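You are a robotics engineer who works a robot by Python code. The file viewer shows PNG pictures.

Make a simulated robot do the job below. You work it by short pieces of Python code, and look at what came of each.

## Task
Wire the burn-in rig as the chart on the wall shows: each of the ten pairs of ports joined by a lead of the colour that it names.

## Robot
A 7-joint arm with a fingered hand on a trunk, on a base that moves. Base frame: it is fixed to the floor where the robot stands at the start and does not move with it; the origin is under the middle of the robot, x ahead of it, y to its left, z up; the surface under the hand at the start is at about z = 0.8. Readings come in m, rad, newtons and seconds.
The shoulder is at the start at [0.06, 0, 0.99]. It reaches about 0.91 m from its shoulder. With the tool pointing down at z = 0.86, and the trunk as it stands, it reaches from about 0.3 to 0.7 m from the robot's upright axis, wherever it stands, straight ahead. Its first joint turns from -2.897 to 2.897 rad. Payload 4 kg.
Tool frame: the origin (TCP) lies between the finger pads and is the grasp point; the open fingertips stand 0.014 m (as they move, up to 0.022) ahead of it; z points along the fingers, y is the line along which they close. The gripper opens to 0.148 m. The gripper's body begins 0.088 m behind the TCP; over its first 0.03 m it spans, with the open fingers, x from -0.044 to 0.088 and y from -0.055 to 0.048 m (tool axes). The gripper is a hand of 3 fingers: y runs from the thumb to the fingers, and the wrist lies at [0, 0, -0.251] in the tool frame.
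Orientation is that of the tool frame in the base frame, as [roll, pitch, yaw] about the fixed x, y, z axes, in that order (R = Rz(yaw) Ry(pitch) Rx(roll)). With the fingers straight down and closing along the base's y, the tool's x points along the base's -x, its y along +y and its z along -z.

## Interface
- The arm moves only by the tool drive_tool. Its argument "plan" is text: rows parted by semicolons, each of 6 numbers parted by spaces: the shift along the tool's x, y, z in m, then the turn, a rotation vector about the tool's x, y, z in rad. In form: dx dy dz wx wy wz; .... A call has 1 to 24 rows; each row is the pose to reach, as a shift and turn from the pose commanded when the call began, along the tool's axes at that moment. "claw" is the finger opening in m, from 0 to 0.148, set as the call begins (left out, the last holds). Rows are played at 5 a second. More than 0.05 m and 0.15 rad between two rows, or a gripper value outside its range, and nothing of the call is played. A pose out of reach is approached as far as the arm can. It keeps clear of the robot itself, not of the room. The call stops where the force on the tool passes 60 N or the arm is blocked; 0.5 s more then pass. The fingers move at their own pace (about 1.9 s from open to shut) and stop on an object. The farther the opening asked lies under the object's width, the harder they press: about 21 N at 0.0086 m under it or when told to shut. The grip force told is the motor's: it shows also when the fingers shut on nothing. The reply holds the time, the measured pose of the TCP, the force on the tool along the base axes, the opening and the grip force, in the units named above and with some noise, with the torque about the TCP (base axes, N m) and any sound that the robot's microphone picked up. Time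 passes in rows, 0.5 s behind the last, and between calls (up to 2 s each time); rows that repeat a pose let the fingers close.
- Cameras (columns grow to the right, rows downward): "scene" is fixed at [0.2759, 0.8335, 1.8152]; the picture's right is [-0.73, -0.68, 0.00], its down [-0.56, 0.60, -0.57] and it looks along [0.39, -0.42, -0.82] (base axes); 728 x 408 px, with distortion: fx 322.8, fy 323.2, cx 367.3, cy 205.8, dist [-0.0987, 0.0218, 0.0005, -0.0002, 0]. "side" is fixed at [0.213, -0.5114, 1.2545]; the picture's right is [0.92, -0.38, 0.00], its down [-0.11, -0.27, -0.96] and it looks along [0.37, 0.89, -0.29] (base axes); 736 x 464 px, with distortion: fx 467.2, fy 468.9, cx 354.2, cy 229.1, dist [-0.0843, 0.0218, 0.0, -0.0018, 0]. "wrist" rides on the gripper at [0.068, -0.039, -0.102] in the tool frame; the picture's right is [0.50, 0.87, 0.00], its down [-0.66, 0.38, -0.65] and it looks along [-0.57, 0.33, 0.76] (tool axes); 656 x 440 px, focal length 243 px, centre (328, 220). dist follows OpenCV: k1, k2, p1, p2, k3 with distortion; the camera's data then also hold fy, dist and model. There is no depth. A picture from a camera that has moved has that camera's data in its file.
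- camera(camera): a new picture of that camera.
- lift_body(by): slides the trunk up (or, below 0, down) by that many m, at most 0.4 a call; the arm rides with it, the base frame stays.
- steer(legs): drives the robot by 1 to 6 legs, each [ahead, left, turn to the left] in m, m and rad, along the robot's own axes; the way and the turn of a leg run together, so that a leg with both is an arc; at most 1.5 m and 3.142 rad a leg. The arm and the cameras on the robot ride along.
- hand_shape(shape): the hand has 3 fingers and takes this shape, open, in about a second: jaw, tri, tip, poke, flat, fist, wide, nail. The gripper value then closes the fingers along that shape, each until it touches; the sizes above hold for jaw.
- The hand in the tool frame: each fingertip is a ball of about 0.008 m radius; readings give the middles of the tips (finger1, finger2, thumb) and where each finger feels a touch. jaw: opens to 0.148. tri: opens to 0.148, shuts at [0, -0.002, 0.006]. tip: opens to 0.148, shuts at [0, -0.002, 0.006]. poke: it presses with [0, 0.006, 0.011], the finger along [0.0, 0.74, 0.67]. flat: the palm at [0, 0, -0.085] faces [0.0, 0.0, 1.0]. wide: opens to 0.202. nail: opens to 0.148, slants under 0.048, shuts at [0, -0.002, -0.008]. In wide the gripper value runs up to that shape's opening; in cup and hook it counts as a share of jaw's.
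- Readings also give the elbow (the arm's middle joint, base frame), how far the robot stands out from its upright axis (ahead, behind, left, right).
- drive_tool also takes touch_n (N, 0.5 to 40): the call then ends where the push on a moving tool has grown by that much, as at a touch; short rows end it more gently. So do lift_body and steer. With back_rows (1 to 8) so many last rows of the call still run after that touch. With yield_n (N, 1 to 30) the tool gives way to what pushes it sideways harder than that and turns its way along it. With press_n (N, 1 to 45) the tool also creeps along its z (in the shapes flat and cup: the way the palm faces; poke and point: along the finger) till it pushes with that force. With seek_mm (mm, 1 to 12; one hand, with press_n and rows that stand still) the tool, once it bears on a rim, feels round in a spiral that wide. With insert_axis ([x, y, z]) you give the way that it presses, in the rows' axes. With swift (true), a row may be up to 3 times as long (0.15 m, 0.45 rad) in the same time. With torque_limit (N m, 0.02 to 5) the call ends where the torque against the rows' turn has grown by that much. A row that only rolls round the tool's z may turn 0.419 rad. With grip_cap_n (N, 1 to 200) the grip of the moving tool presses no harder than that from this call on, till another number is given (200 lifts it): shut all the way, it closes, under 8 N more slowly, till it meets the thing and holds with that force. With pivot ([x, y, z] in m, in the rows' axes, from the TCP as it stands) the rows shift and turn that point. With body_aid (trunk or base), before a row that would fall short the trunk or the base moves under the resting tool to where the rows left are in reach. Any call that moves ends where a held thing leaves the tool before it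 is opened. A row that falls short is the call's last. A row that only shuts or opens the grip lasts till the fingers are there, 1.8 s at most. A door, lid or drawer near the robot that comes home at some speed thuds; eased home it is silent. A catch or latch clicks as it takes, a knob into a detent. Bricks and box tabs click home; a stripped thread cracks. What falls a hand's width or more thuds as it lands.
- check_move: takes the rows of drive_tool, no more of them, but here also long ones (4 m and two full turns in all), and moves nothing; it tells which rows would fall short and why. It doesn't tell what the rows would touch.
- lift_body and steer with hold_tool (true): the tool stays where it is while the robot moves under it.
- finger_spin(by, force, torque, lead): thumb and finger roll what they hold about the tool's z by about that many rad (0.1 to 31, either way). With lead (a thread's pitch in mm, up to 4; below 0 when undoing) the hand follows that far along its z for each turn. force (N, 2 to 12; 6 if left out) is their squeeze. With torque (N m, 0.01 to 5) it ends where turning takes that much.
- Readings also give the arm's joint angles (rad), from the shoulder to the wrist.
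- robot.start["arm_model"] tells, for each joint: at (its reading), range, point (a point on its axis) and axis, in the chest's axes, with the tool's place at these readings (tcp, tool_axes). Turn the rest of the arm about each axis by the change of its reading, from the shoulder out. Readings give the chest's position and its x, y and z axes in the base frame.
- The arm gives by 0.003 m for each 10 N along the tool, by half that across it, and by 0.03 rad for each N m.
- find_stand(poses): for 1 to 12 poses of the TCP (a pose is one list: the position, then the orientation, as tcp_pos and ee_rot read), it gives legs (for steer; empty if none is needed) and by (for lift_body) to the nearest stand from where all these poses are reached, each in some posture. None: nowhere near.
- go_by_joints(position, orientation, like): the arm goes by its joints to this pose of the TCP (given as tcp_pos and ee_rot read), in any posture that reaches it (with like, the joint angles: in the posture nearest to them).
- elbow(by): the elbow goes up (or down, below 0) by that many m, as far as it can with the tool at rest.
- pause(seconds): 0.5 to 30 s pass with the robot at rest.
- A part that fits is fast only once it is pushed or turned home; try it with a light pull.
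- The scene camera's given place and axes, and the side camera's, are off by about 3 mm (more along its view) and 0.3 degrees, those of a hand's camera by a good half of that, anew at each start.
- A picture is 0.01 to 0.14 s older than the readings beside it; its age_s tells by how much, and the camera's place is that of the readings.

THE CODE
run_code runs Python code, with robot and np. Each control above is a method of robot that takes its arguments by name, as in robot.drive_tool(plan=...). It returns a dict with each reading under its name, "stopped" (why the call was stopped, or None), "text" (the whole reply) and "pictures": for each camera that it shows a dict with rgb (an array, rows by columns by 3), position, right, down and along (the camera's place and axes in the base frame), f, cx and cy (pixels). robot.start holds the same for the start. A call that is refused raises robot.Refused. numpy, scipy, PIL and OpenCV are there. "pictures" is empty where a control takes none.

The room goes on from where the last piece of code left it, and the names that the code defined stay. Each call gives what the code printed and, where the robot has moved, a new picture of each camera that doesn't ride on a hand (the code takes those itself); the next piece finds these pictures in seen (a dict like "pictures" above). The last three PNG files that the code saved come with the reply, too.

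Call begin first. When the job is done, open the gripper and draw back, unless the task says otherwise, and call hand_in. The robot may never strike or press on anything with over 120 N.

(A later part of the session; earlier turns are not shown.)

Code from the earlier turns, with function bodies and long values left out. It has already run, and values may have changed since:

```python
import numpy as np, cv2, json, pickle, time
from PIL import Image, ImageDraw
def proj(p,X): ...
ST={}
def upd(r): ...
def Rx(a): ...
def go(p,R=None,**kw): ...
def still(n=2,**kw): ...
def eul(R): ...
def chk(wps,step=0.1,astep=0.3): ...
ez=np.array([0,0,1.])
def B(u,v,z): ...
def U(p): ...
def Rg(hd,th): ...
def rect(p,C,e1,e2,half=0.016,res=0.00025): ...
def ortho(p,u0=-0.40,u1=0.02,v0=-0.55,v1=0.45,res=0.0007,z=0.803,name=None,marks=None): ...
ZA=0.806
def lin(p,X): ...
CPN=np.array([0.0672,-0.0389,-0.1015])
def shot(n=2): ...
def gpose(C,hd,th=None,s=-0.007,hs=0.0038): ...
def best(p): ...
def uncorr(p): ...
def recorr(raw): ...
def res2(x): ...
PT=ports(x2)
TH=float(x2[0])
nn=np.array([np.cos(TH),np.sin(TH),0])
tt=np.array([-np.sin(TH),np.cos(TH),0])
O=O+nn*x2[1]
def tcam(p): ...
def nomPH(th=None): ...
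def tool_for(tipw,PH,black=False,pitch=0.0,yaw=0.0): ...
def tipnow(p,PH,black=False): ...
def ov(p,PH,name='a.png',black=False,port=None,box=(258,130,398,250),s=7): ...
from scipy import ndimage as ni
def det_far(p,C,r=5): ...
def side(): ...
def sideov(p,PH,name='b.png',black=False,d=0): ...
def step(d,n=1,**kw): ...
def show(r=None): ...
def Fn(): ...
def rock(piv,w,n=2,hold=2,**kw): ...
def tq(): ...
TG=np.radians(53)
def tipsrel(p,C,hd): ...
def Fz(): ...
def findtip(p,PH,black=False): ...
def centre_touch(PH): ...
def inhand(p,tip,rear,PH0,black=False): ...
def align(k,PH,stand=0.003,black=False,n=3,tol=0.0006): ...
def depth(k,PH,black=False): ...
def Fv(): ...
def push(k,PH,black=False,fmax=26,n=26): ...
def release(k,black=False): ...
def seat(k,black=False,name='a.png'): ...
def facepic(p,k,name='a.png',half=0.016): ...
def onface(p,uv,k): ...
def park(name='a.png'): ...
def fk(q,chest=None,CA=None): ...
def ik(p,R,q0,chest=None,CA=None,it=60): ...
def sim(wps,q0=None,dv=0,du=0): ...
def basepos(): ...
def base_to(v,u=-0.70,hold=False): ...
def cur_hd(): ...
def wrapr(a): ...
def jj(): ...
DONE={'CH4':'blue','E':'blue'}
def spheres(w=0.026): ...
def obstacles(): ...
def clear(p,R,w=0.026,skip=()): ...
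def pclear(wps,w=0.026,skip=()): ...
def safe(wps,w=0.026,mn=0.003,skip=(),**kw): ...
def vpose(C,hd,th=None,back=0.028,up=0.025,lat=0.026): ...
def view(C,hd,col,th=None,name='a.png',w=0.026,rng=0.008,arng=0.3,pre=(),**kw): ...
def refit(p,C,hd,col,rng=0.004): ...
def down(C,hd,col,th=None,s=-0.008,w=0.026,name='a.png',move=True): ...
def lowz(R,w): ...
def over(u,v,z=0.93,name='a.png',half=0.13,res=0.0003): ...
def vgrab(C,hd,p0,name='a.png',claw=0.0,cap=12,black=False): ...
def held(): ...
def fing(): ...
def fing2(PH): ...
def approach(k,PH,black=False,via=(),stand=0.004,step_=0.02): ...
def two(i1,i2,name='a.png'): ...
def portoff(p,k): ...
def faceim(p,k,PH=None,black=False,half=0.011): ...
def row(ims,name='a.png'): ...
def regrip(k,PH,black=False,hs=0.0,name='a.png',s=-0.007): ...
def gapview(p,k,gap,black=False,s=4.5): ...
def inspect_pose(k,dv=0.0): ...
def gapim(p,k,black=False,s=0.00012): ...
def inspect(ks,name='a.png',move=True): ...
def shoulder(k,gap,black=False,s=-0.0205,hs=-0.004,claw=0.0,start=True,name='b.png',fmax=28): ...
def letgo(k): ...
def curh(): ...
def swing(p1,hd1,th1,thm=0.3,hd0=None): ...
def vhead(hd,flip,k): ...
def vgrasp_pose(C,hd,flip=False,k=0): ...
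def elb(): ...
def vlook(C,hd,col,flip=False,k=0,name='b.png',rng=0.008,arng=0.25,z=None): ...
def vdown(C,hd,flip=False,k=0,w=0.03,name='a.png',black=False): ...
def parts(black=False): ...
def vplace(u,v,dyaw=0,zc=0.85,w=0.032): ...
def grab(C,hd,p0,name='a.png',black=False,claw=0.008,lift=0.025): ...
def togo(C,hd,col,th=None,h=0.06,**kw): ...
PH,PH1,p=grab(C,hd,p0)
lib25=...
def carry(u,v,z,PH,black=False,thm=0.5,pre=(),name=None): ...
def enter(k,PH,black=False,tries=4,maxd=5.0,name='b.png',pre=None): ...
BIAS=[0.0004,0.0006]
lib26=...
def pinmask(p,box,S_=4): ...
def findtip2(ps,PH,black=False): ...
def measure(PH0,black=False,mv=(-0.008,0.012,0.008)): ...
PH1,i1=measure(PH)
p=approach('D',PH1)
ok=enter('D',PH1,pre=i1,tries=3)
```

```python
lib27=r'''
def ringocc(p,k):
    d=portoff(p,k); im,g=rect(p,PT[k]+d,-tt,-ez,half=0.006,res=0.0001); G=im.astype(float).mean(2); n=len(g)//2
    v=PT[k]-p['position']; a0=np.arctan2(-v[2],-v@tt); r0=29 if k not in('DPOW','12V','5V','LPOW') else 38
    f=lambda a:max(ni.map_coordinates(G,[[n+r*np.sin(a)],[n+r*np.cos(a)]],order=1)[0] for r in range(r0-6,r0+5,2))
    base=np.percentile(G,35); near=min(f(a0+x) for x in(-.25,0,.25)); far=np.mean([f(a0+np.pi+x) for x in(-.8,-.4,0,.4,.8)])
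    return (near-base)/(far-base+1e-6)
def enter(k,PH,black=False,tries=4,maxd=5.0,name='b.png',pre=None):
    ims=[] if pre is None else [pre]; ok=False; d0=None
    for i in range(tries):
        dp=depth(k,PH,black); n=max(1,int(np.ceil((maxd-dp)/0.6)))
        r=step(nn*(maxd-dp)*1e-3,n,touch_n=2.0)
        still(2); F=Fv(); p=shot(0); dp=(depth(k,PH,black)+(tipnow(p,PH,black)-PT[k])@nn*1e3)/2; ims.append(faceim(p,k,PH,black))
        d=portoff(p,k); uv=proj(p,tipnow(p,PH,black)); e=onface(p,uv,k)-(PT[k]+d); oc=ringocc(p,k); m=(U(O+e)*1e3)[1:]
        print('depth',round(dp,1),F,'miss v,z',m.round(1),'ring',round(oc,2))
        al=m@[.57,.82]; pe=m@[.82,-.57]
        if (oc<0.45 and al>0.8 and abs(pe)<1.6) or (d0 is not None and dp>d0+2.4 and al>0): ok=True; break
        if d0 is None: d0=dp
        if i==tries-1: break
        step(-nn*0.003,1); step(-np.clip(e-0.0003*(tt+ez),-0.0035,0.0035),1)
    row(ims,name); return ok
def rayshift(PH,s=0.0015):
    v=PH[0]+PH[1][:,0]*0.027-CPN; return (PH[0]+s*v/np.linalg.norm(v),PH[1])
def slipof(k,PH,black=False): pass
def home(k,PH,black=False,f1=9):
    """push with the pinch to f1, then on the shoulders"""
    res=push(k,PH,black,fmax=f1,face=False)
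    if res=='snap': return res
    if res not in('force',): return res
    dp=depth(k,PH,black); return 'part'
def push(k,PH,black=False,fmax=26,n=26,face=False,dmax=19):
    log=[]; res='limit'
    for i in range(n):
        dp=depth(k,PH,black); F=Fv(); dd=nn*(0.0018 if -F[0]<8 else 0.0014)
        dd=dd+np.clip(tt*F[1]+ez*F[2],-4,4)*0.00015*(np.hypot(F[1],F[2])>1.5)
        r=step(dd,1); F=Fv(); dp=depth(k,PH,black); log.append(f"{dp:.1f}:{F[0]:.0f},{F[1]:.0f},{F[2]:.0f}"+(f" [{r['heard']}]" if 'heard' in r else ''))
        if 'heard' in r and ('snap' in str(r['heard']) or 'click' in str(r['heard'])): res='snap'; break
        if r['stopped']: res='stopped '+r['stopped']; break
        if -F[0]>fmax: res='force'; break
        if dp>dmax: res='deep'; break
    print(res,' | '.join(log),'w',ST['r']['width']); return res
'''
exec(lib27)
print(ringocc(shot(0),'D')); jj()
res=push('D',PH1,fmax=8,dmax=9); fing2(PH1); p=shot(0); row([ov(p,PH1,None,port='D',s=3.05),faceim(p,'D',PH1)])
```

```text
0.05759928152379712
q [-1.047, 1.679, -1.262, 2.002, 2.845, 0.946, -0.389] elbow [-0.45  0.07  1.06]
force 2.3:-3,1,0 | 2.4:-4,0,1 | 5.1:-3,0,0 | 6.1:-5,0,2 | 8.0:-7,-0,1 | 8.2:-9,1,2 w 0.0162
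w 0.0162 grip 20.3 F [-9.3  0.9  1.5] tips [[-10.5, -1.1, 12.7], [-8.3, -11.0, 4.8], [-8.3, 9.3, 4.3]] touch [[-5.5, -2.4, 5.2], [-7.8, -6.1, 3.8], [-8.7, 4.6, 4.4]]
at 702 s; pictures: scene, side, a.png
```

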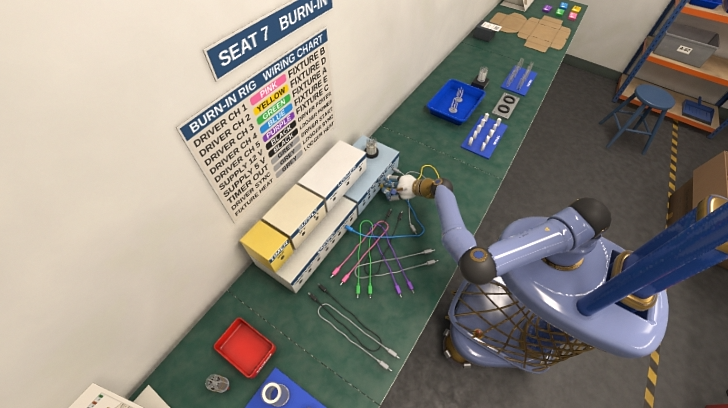

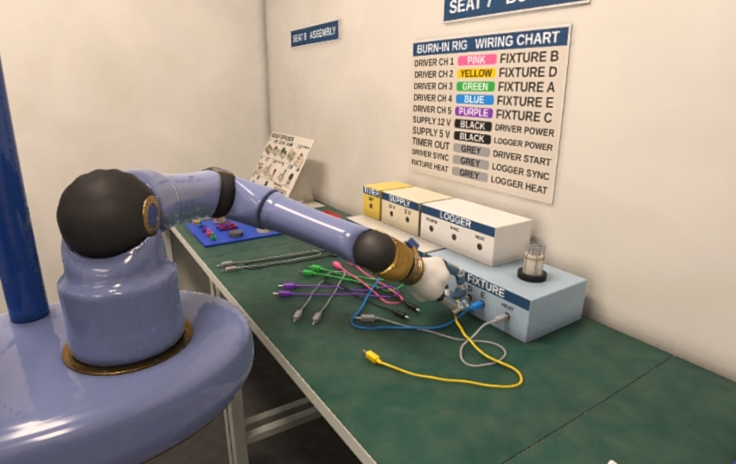

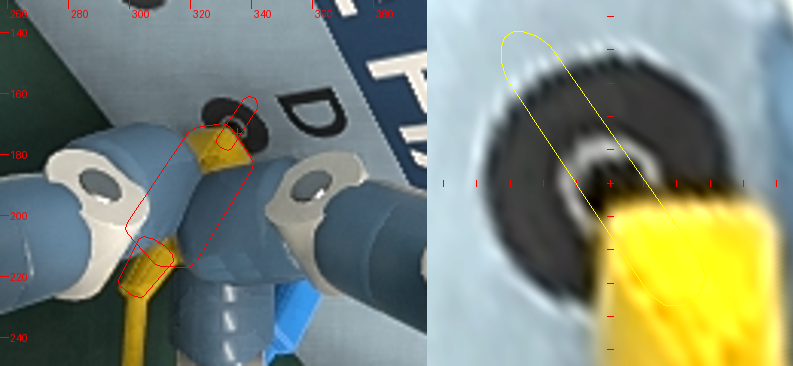

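```python
lib28=r'''
def toshoulder(k,gap,black=False,name='b.png',fmax=26):
    F=-Fv()[0]
    if F>1.5: step(-nn*F*0.0003,1)
    still(2,claw=0.018); step(-nn*0.004,3,claw=0.023)
    return shoulder(k,gap,black,s=-0.0215,start=False,name=name,fmax=fmax)
def finish(k,PH,col,black=False):
    res=push(k,PH,black,fmax=14.5,dmax=15.5)
    if res!='snap':
        assert res in('force','deep'),res
        res,_=toshoulder(k,0.005,black)
    if res=='snap': DONE[k]=col; letgo(k); seat(k,black)
    return res
'''
exec(lib28)
print(finish('D',PH1,'yellow')); jj()
```

```text
snap 8.2:-11,2,2 | 11.0:-9,1,2 | 12.1:-10,1,2 [snap] w 0.0161
t 705.6 uvz [-0.0293 -0.1752  0.8478] F [ 0.3 -0.4 -0.1] w 0.0213 grip 0.2 stop  {} touch [0, 0, 1]
t 706.7 uvz [-0.0391 -0.1757  0.8723] F [ 0.9  0.1 -0.2] w 0.0227 grip 0.1 stop  {} touch []
snap
q [-1.1, 1.576, -1.318, 2.136, 2.749, 1.0, -0.4] elbow [-0.46  0.08  1.1 ]
at 708 s; pictures: scene, side, a.png
```

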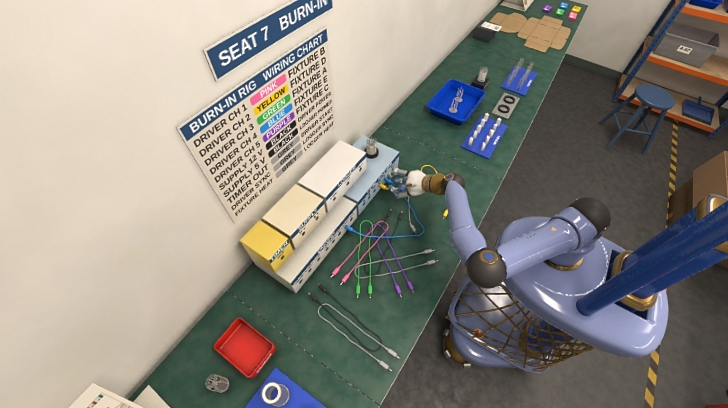

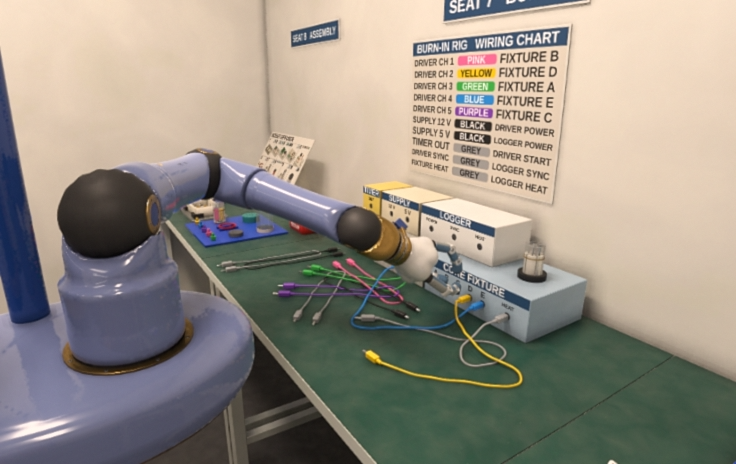

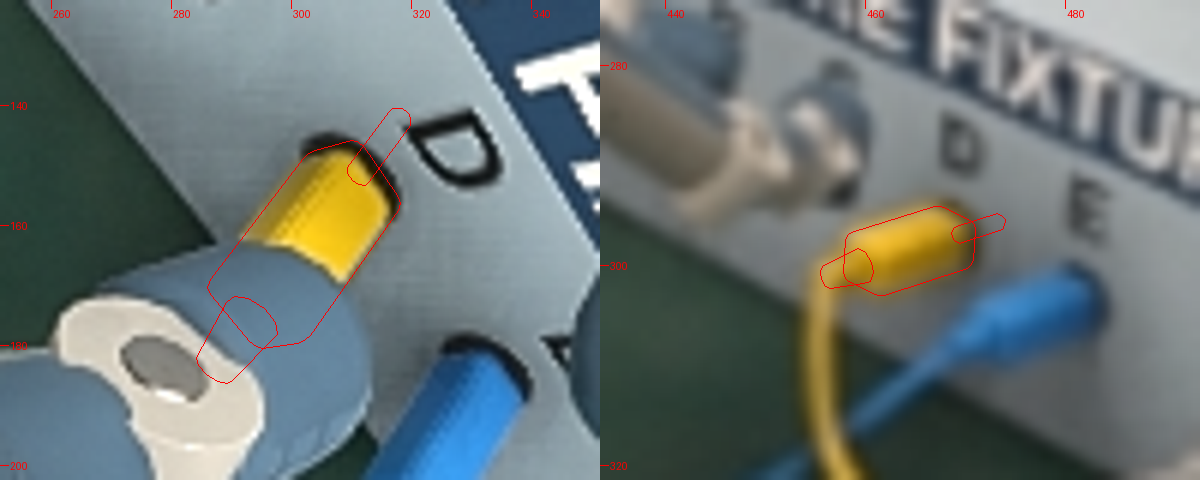

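```python
def reset(u=-0.2,v=None,z=1.0,hd=0.0):
    p_=U(ST['p']); v=p_[1] if v is None else v
    go(B(min(p_[0],-0.12),p_[1],max(p_[2],z)),ST['R'],quiet=True)
    R=Rg(TH+hd,0.15); P_=B(u,v,z); q,e=ik(P_,R,[0,0.4,0,2.0,0,0.6,1.2-hd])
    r=upd(robot.go_by_joints(position=P_.tolist(),orientation=eul(R),like=q.tolist())); print(r['stopped']); jj()
reset(v=-0.12)
base_to(-0.05)
C,hd=vlook(B(-0.091,-0.097,ZA),TH+np.radians(-85),'black',k=-1); jj()
for kk in(-1,0,1):
    for fl in(False,True): print(kk,fl,np.degrees(vhead(hd,fl,kk)-TH).round(),clear(*vgrasp_pose(C,hd,fl,kk),0.03))
```

```text
None
q [-0.178, 0.307, 0.012, 1.934, -0.044, 0.752, 1.271] elbow [-0.51 -0.17  1.42]
base (array([-0.699 , -0.0499]), 0.163) None
fit [-0.0901 -0.0977  0.806 ] -80.6 q 0.9
q [0.098, 0.866, -0.003, 1.447, 0.003, 0.827, 0.859] elbow [-0.36 -0.08  1.3 ]
-1 False 9.0 (0.0313, 'lower', 6)
-1 True 189.0 (0.0274, 'D', 26)
0 False -111.0 (0.026, 'lower', 35)
0 True 69.0 (0.0274, 'D', 16)
1 False -231.0 (0.0313, 'lower', 16)
1 True -51.0 (0.0057, 'lower', 35)
at 718 s; pictures: scene, side, b.png
```

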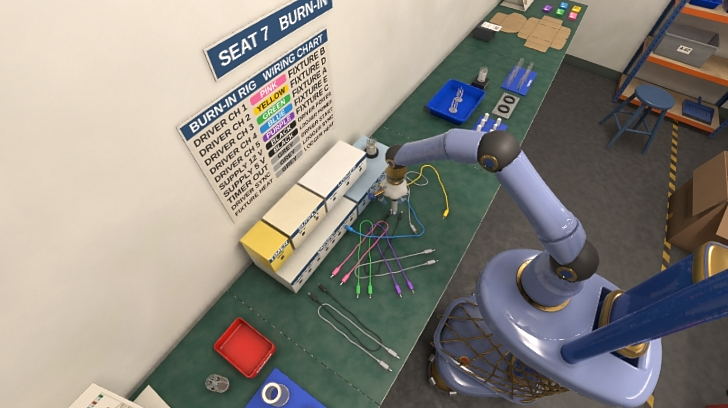

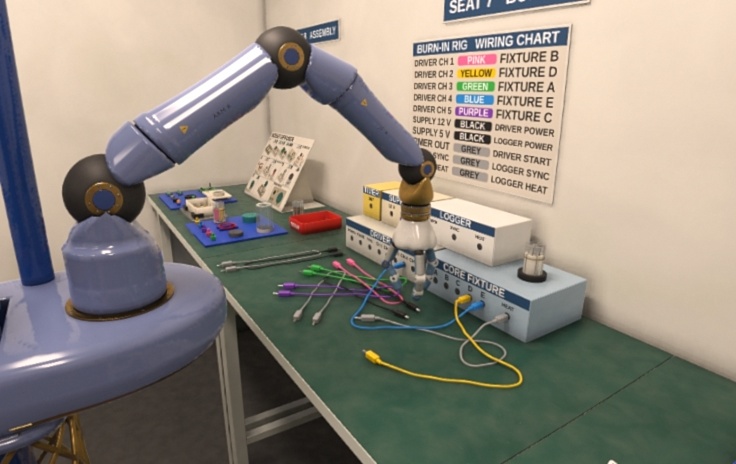

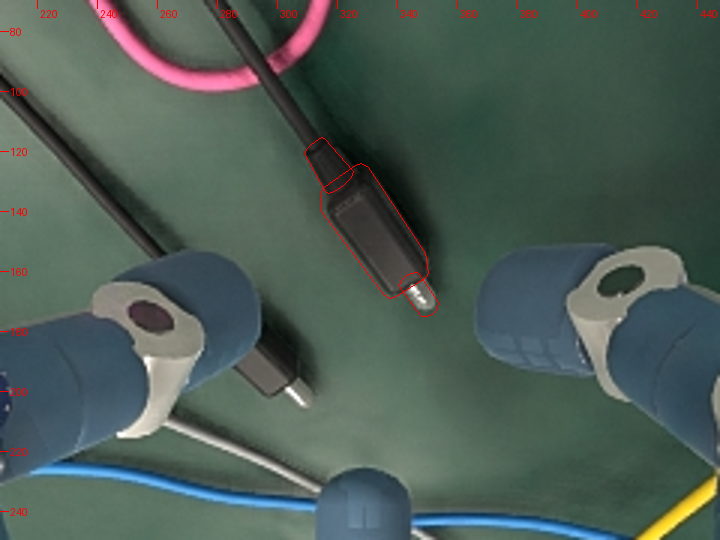

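```python
p0=vdown(C,hd,k=-1,name='c.png',black=True)
PH=vgrab(C,hd,p0,black=True)
assert held()
vplace(-0.205,-0.008,np.radians(-75),zc=0.855)
safe([(B(-0.2,-0.0,0.9),ST['R'])],claw=0.1,w=0.1,hold=3); p=shot(); ortho(p,-0.33,-0.05,-0.17,0.13,0.0004,0.806,'b.png')
```

```text
t 725.8 uvz [-0.0938 -0.0977  0.8151] F [0.2 0.2 1.4] w 0.0303 grip 0.0 stop  {} touch [0, 1, 1]
[[-0.6, 19.6, 2.9], [20.1, -14.1, 3.0], [-19.7, -13.7, 2.8]]
t 728.0 uvz [-0.0932 -0.0969  0.8135] F [1.5 0.5 5.2] w 0.0141 grip 12.2 stop  {} touch [1, 1, 1]
[[0.0157, 0.008, 0.0048], [-0.0083, 0.0019, 0.0031], [-0.0003, -0.0089, 0.0046]]
t 729.9 uvz [-0.093  -0.0984  0.8361] F [ 0.5  0.3 -0.6] w 0.0133 grip 11.8 stop  {} touch [1, 1, 1]
[[0.0138, 0.0076, 0.0055], [-0.0079, 0.0008, 0.0023], [-0.0003, -0.0089, 0.0046]]
touch [[-0.0, 10.2, 3.4], [5.6, -4.1, 2.9], [-6.0, -4.0, 4.4]]
t 733.3 uvz [-0.205  -0.0089  0.8564] F [-0.2 -0.6 -0.4] w 0.0132 grip 11.7 stop  {} touch [1, 1, 1]
at 742 s; pictures: scene, side, c.png, a.png, b.png
```

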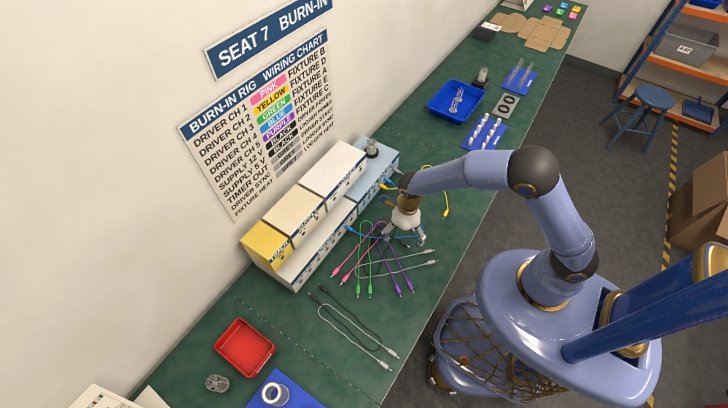

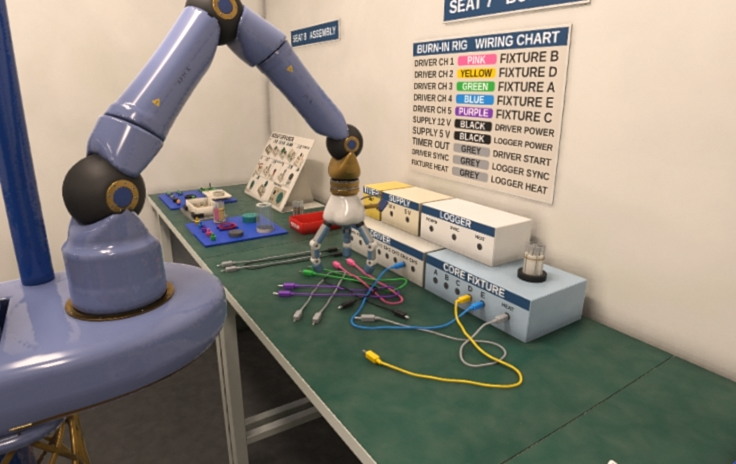

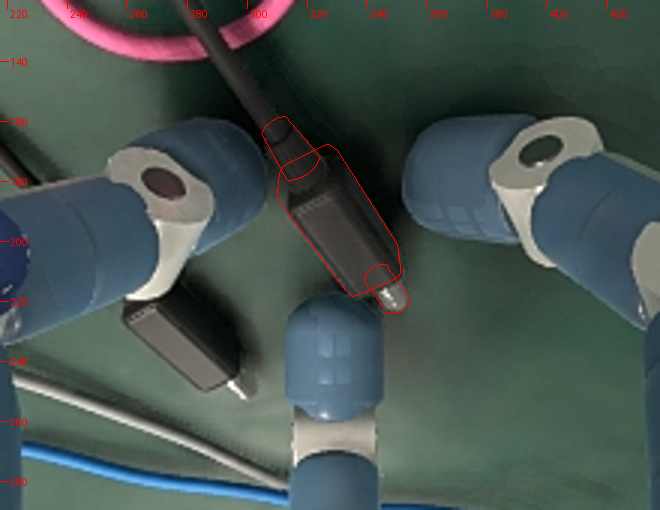

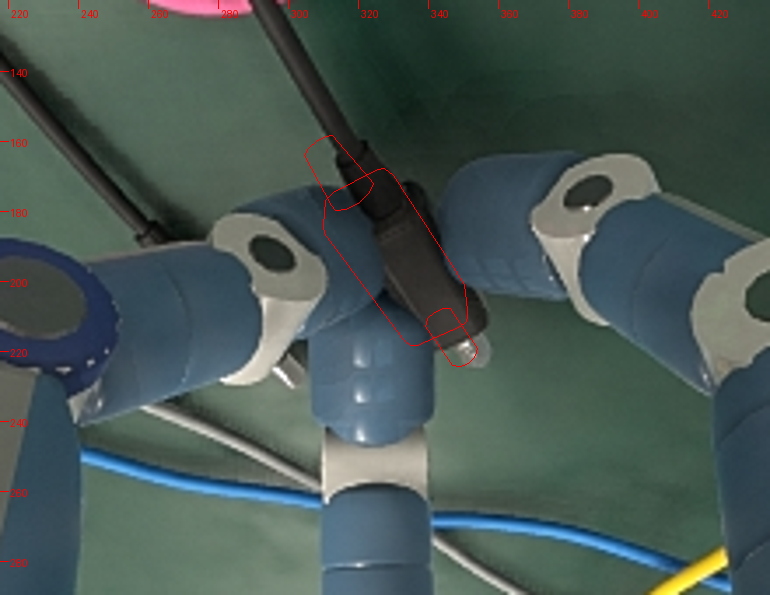

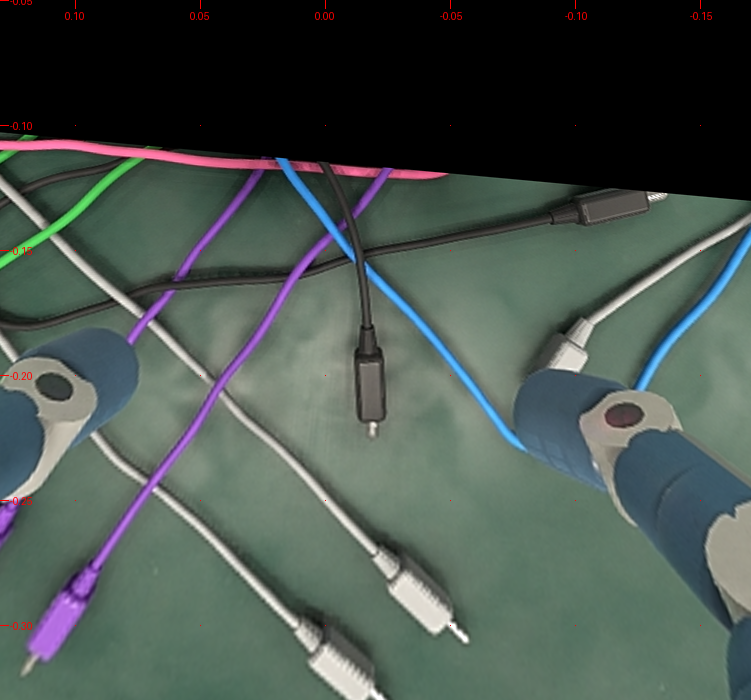

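```python
C=B(-0.0648,0.2005,ZA); hd=TH+np.radians(87)
print(clear(*gpose(C,hd)),clear(*vpose(C,hd,back=0.04,up=0.03,lat=0.0)),clear(*vpose(C,hd,back=0.045,up=0.035,lat=-0.008)))
print(clear(*gpose(C,hd-0.12)))
```

```text
(0.013, 'lower', 16) (0.015, 'lower', 16) (0.0233, 'lower', 16)
(0.02, 'lower', 16)
at 742 s; pictures: none, as the robot has not moved
```

```python
safe([(B(-0.15,0.1,0.93),ST['R'])],claw=0.026,w=0.1)
C,hd,p=togo(C,hd,'pink',h=0.07,name='b.png',back=0.045,up=0.032,lat=0.003); jj()
C,hd,p0=down(C,hd,'pink',name='c.png',s=-0.0085)
```

```text
fit [-0.064   0.1996  0.806 ] 88.7 q 0.94
q [0.166, 1.159, 0.274, 1.274, 0.883, 0.948, -1.141] elbow [-0.32 -0.1   1.21]
centre by [ 1.5 -0.1] q 0.92 dyaw -0.6 F [-0.1  0.1 -0.3]
t 758.9 uvz [-0.0642  0.192   0.8209] F [-1.7  0.4  5. ] w 0.0265 grip 0.0 stop  {} touch [0, 1, 1]
[[10.1, 0.9, 28.5], [-8.5, -16.5, 2.7], [-9.0, 18.5, 3.1]] [None, [-0.0262, 0.0093, 0.0108], [-0.0051, -0.0222, 0.0149]]
at 759 s; pictures: scene, side, b.png, c.png
```

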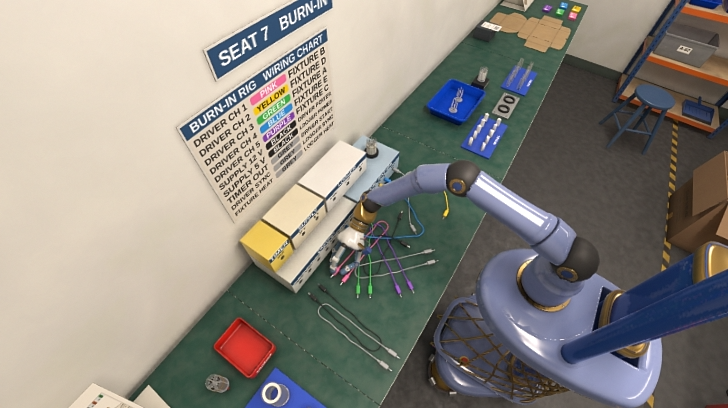

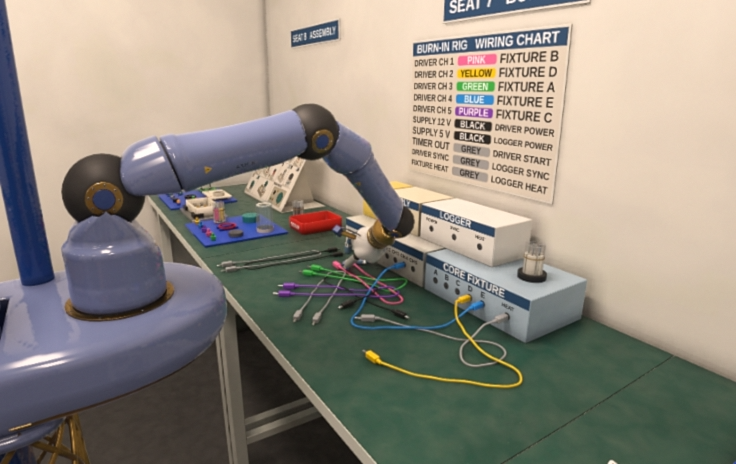

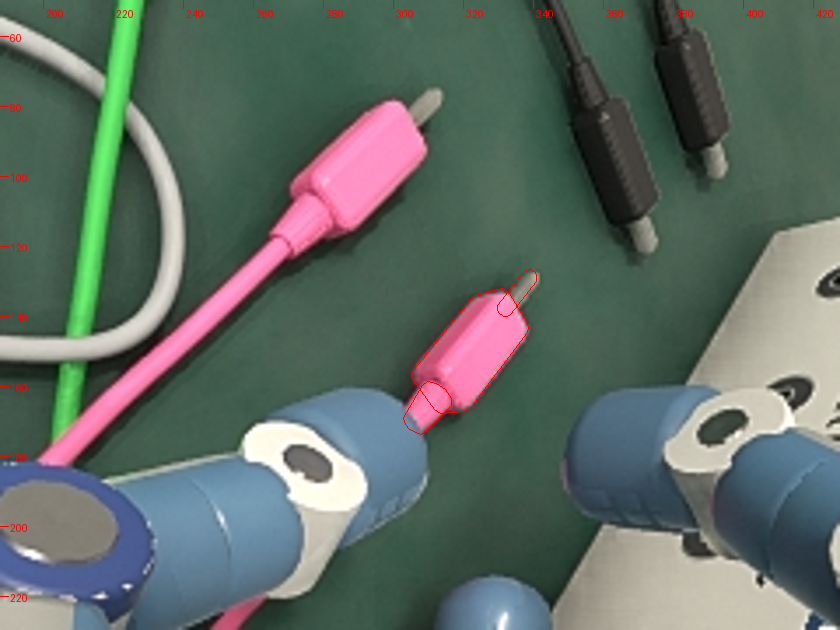

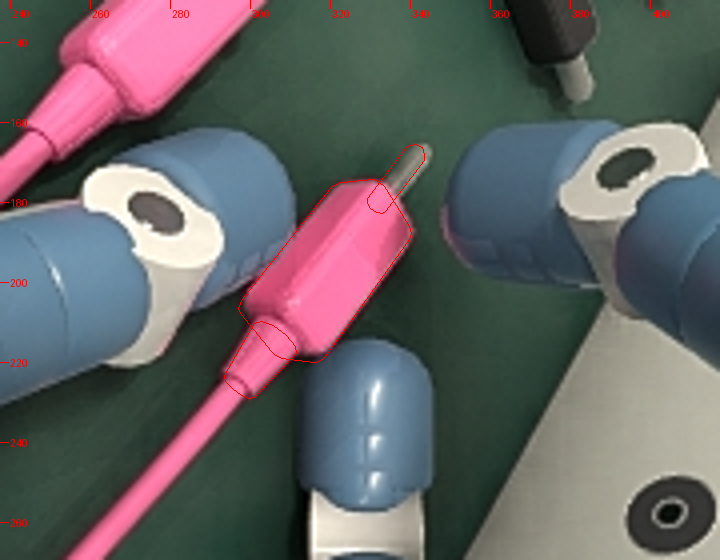

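```python
def rest(k,PH,col,via,black=False,pre=(),thm=0.5):
    p=carry(*via,PH,black,thm=thm,pre=pre); jj()
    PH1,i1=measure(PH,black); PH1=rayshift(PH1)
    d=np.linalg.norm(PH1[0]-PH[0]); i1.save('c.png'); assert d<0.006,'in-hand pose far from the pick pose'
    p=approach(k,PH1,black); ok=enter(k,PH1,black,pre=i1,name='c.png'); print('entered',ok)
    return PH1,ok
PH,PH1,p=grab(C,hd,p0,name=None)
PH1,ok=rest('CH1',PH,'pink',(-0.125,0.135,0.87))
if ok: print(finish('CH1',PH1,'pink'))
```

```text
w 0.0142 grip 15.3 F [ 0.4 -0.2  5.7] tips [[-5.2, 1.1, 13.4], [-7.1, -9.9, 2.8], [-7.8, 11.7, 3.9]] touch [[-0.2, 0.1, 4.7], [-8.0, -5.2, 3.9], [-6.2, 6.6, 2.4]]
pinch at [-7.6  1.4  2. ]
w 0.0153 grip 7.9 F [ 0.4 -0.2  0. ] tips [[-4.4, -0.0, 14.3], [-8.3, -11.5, 2.3], [-7.9, 12.1, 2.1]] touch [None, [-7.9, -6.3, 1.9], [-7.6, 6.2, 1.7]]
tip [346.2458 164.028 ]
inhand mm [0.9 0.1 0. ] yaw,pitch deg [0.5 0.3] res [0.  0.1 0.  0. ]
w 0.0154 grip 8.1 F [0.7 0.2 0.4] tips [[-4.0, 0.2, 15.5], [-7.6, -11.3, 2.1], [-7.9, 12.1, 2.1]] touch [None, [-7.6, -5.4, 1.9], [-7.6, 5.4, 1.4]]
q [-0.515, 0.759, 0.028, 2.157, 0.672, -0.749, 0.846] elbow [-0.42  0.08  1.33]
tip [347.7422 162.7752]
pinch at [-7.6  0.2  1.5]
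inhand mm [1.7 0.1 0.2] yaw,pitch deg [0.5 1.5] res [-0.1  0.2  0.   0. ]
port seen off [-0.  -0.2  1.4] tip err [-1.2 -0.9 -1.1]
port seen off [-0.  -0.1  0.3] tip err [-0.1  0.2  0.1]
t 786.1 uvz [-0.0407  0.1594  0.8472] F [ 0.2  0.1 -0.2] w 0.0147 grip 6.8 stop  {} touch [0, 1, 1]
depth 1.5 [-1.2  0.4  0.2] miss v,z [1.7 1.9] ring -0.04
entered True
snap 2.5:-2,0,0 | 5.4:-4,1,2 | 8.3:-3,0,0 | 9.0:-6,-1,1 | 9.0:-7,1,0 | 9.8:-10,-1,3 | 12.0:-11,0,2 | 12.4:-11,-0,3 | 14.5:-9,-0,1 [snap] w 0.015
t 798.2 uvz [-0.028   0.1593  0.8469] F [0.4 0.4 0.4] w 0.0214 grip 0.2 stop  {} touch []
t 799.5 uvz [-0.0366  0.1582  0.8694] F [0.6 0.4 0.1] w 0.0236 grip 0.2 stop  {} touch []
snap
at 801 s; pictures: scene, side, c.png, a.png
```

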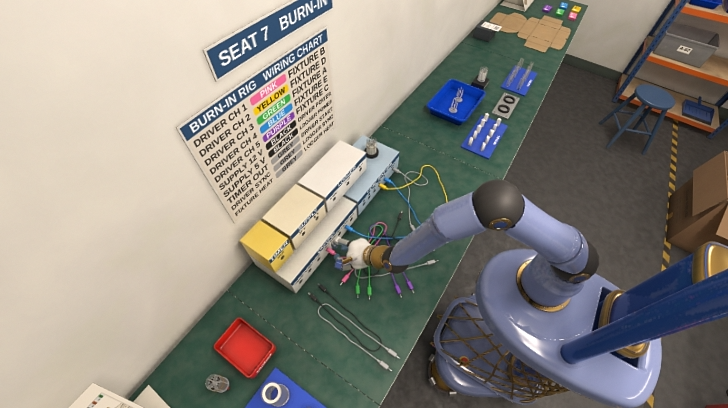

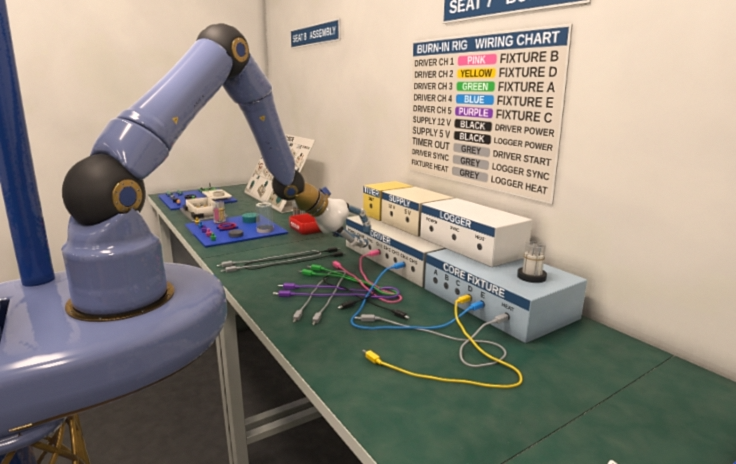

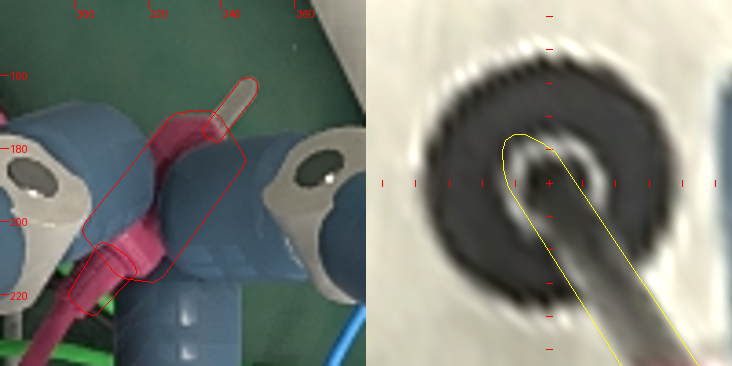

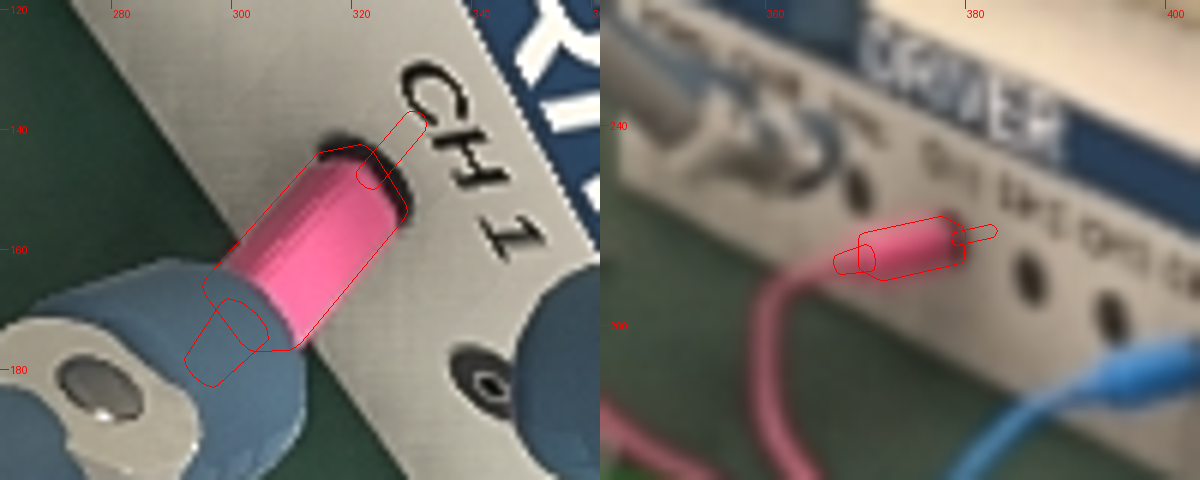

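```python
def goto_pick(u,v,deg,col,s=-0.0085,**kw):
    p_=U(ST['p'])
    if p_[0]>-0.11: safe([(B(-0.12,p_[1],max(p_[2],0.91)),ST['R'])],mn=-0.005,w=0.023)
    C,hd,p=togo(B(u,v,ZA),TH+np.radians(deg),col,name='b.png',**kw); jj()
    i1=Image.open('b.png').copy()
    C,hd,p0=down(C,hd,col,name='b.png',s=s); row([i1.resize((747,560)),Image.open('b.png').copy()],'b.png'); return C,hd,p0
C,hd,p0=goto_pick(-0.106,0.2027,88,'pink',back=0.04,up=0.03,lat=0.01)
```

```text
Traceback (most recent call last):
  File "code93", line 7, in <module>
    C,hd,p0=goto_pick(-0.106,0.2027,88,'pink',back=0.04,up=0.03,lat=0.01)
            ~~~~~~~~~^^^^^^^^^^^^^^^^^^^^^^^^^^^^^^^^^^^^^^^^^^^^^^^^^^^^
  File "code93", line 4, in goto_pick
    C,hd,p=togo(B(u,v,ZA),TH+np.radians(deg),col,name='b.png',**kw); jj()
           ~~~~^^^^^^^^^^^^^^^^^^^^^^^^^^^^^^^^^^^^^^^^^^^^^^^^^^^^
RuntimeError: would fall short: row 1 (row 1: joint 2, 7 at its end (1 is at the shoulder); short by 0.021 m and 0.017 rad; another posture of the arm reaches the last pose; with body_aid the robot looks for a place from which the rows are in reach)
fingertips at the last pose, as now bent (base frame): [[0.627, 0.547, 0.863], [0.648, 0.531, 0.838], [0.611, 0.525, 0.838]]
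at 807 s; pictures: scene, side
```

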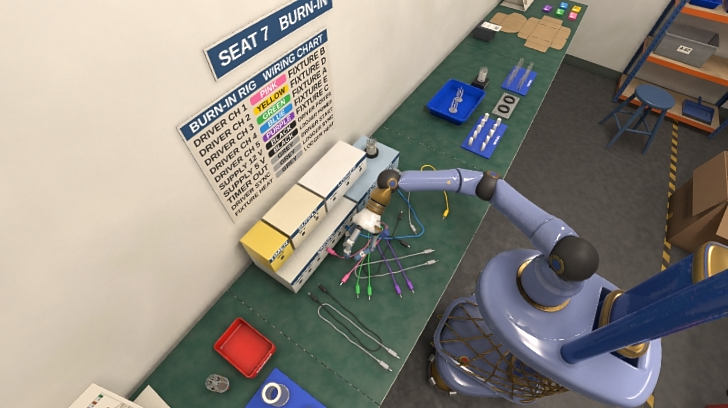

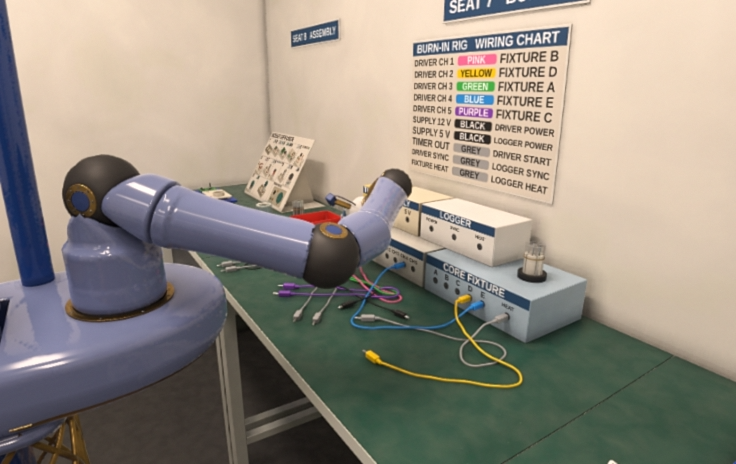

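```python
jj(); show()
lib29=r'''
def ikgood(p,R,hd):
    best_=None
    for q6 in (0.8,-0.5):
        ch=U(ST['r']['chest position']); w=U(p-0.251*R[:,2]); az=np.arctan2(w[1]-ch[1],w[0]-ch[0]-0.06)
        q,e=ik(p,R,[-az,0.7,0,1.7,0,q6,np.clip(1.2-(hd-TH)+az,-2.9,2.9)],it=150)
        c=e*1e3+max(0,abs(q[4])-1.3)+abs(q[2])+max(0,abs(q[6]-(1.2-(hd-TH)+az))-2.0)
        if best_ is None or c<best_[0]: best_=(c,q,e)
    return best_[1],best_[2]
def jcheck(q0,q1,w=0.026,skip=()):
    cl=[];zm=9;em=9;dev=0; P0_=fk(q0)[0];P1_=fk(q1)[0]
    for f in np.linspace(0,1,25):
        P_,R,pts,_=fk(q0+(q1-q0)*f); cl.append(clear(P_,R,w,skip)); S_=spheres(w); zm=min(zm,((P_+S_[:,:3]@R.T)[:,2]-S_[:,3]).min()); em=min(em,pts[3][2]); dev=max(dev,np.linalg.norm(P_-(P0_+(P1_-P0_)*f)))
    return min(cl),round(zm,3),round(em,3),round(dev,3)
def jgo(p,hd,th,w=0.026,mn=0.015,zmin=0.835,dry=False,R=None):
    R=Rg(hd,th) if R is None else R; q,e=ikgood(p,R,hd); c=jcheck(np.array(ST['r']['joint angles']),q,w)
    if dry: print(q.round(2),round(e,4),c); return
    if e>0.003 or c[0][0]<mn or c[1]<zmin or c[2]<0.92: raise RuntimeError(f'jgo {q.round(2)} {e} {c}')
    r=upd(robot.go_by_joints(position=[float(x) for x in p],orientation=eul(R),like=q.tolist()))
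    if r['stopped']: show(); raise RuntimeError(r['stopped'])
    dq=np.abs(np.array(r['joint angles'])-q).max()
    if dq>0.4: print('posture differs',q.round(2),r['joint angles'])
'''
exec(lib29)
jgo(B(-0.22,0.15,1.03),TH+1.0,0.3,dry=True)
jgo(B(-0.16,0.16,1.0),TH+1.5,0.7,dry=True)
```

```text
q [0.71, 1.864, 1.761, 1.499, 1.955, -1.096, -3.002] elbow [-0.37 -0.24  1.02]
t 807.1 uvz [-0.0994  0.1537  0.9094] F [ 0.  -0.4 -0.3] w 0.0272 grip 0.1 stop  {'out of reach, approached as far as the arm can': 'row 1'} touch []
[-0.35  0.25  0.01  1.94  0.27  0.73  0.22] 0.0 ((0.0306, 'CH1', 13), np.float64(0.844), np.float64(1.018), np.float64(0.179))
[-0.1   0.54  0.01  1.76  0.9   0.93 -0.94] 0.0 ((0.0148, 'CH1', 14), np.float64(0.821), np.float64(1.018), np.float64(0.151))
at 807 s; pictures: none, as the robot has not moved
```

```python
print(chk([(B(-0.15,0.15,1.0),ST['R'])]))
go(B(-0.15,0.15,1.0),ST['R'],quiet=True); jj()
jgo(B(-0.22,0.15,1.05),TH+1.0,0.3,dry=True)
jgo(B(-0.22,0.15,1.05),TH+1.0,0.3); jj(); show()
```

```text
every row is in reach
fingertips at the last pose, as now bent (base frame): [[0.577, 0.532, 1.013], [0.597, 0.516, 0.988], [0.56, 0.511, 0.988]]
q [0.813, 1.733, 1.833, 1.742, 2.007, -1.108, -2.784] elbow [-0.39 -0.27  1.06]
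[-0.35  0.22  0.01  1.91  0.25  0.79  0.25] 0.0 ((0.081, 'lower', 13), np.float64(0.888), np.float64(1.064), np.float64(0.191))
q [-0.298, 0.22, 0.061, 1.911, 0.236, 0.778, 0.257] elbow [-0.54 -0.02  1.43]
t 811.7 uvz [-0.2188  0.1511  1.0502] F [-0.1 -0.1 -0.2] w 0.0272 grip 0.2 stop  {} touch []
at 812 s; pictures: scene, side
```

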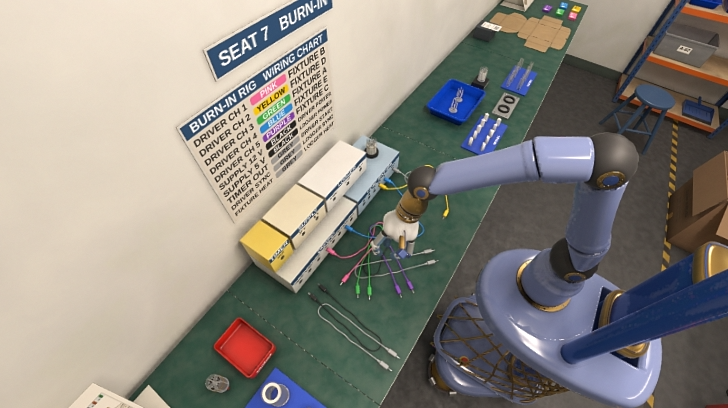

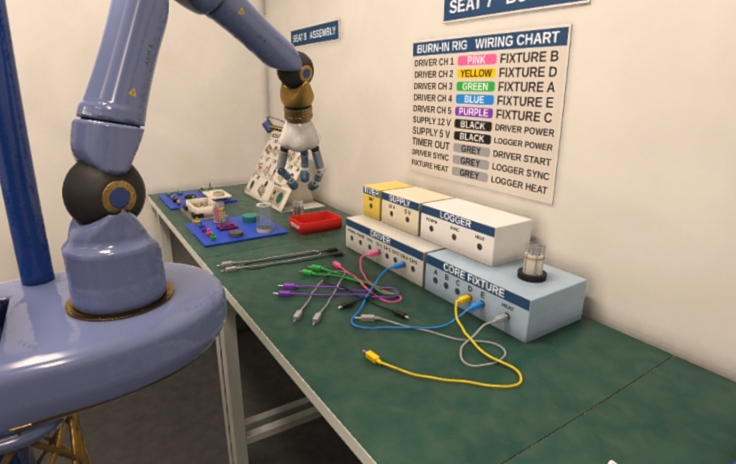

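```python
lib30=r'''
def jswing(p1,hd1,th1,thm=0.35,w=0.026,zmin=0.825,mn=0.01):
    h0=curh(); t0=cur_hd()[1]; p0=ST['p'].copy(); W=[]
    if abs(hd1-h0)>0.7:
        n=max(1,int(np.ceil(abs(hd1-h0)/1.3)))
        for i in range(n+1):
            f=.15+.7*i/n; g=.12+.76*i/n
            if (i==0 and t0<thm+0.15) or (i==n and th1<thm+0.15): continue
            W.append((p0*(1-f)+p1*f+0.012*ez,h0+(hd1-h0)*g,thm))
    W.append((p1,hd1,th1))
    for p,h,t in W: jgo(p,h,t,w=w,zmin=zmin,mn=mn)
def up(z=0.93,u=-0.13):
    p_=U(ST['p'])
    if p_[0]>u or p_[2]<z: safe([(B(min(p_[0],u),p_[1],max(p_[2],z)),ST['R'])],mn=-0.005,w=0.023)
def togo(C,hd,col,th=None,h=0.07,**kw):
    th=TG if th is None else th
    Pv,R=vpose(C,hd,th,**{k:v for k,v in kw.items() if k in('back','up','lat')})
    up(); still(1,claw=0.026); jswing(Pv+h*ez,hd,th)
    return view(C,hd,col,th,**kw)
def carry(u,v,z,PH,black=False,thm=0.4,pre=(),name=None):
    if pre: safe(list(pre),w=0.014,step=0.02)
    if ST['p'][2]<0.87: step(ez*(0.875-ST['p'][2]),3)
    jswing(B(u,v,z),TH,TG,thm=thm,w=0.014); fing2(PH)
    p=shot(); assert held(),'not held'
    return p
def goto_pick(u,v,deg,col,s=-0.0085,**kw):
    C,hd,p=togo(B(u,v,ZA),TH+np.radians(deg),col,name='b.png',**kw); jj()
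    i1=Image.open('b.png').copy()
    C,hd,p0=down(C,hd,col,name='b.png',s=s); row([i1.resize((747,560)),Image.open('b.png').copy()],'b.png'); return C,hd,p0
'''
exec(lib30)
C,hd,p0=goto_pick(-0.106,0.2027,88,'pink',back=0.04,up=0.03,lat=0.01)
```

```text
fit [-0.1055  0.2019  0.806 ] 87.2 q 0.93
q [0.017, 1.073, 0.038, 1.431, 1.147, 1.021, -1.321] elbow [-0.33 -0.06  1.24]
centre by [ 0.5 -1.7] q 0.94 dyaw 1.8 F [-0.2  0.4  0.7]
t 822.3 uvz [-0.1053  0.194   0.82  ] F [-1.6 -0.   5.7] w 0.0263 grip 0.0 stop  {} touch [0, 1, 1]
[[8.3, -0.9, 27.0], [-11.0, -17.1, 2.2], [-10.4, 18.2, 3.5]] [None, [-0.0256, 0.0096, 0.0113], [-0.0048, -0.0218, 0.015]]
at 822 s; pictures: scene, side, b.png
```

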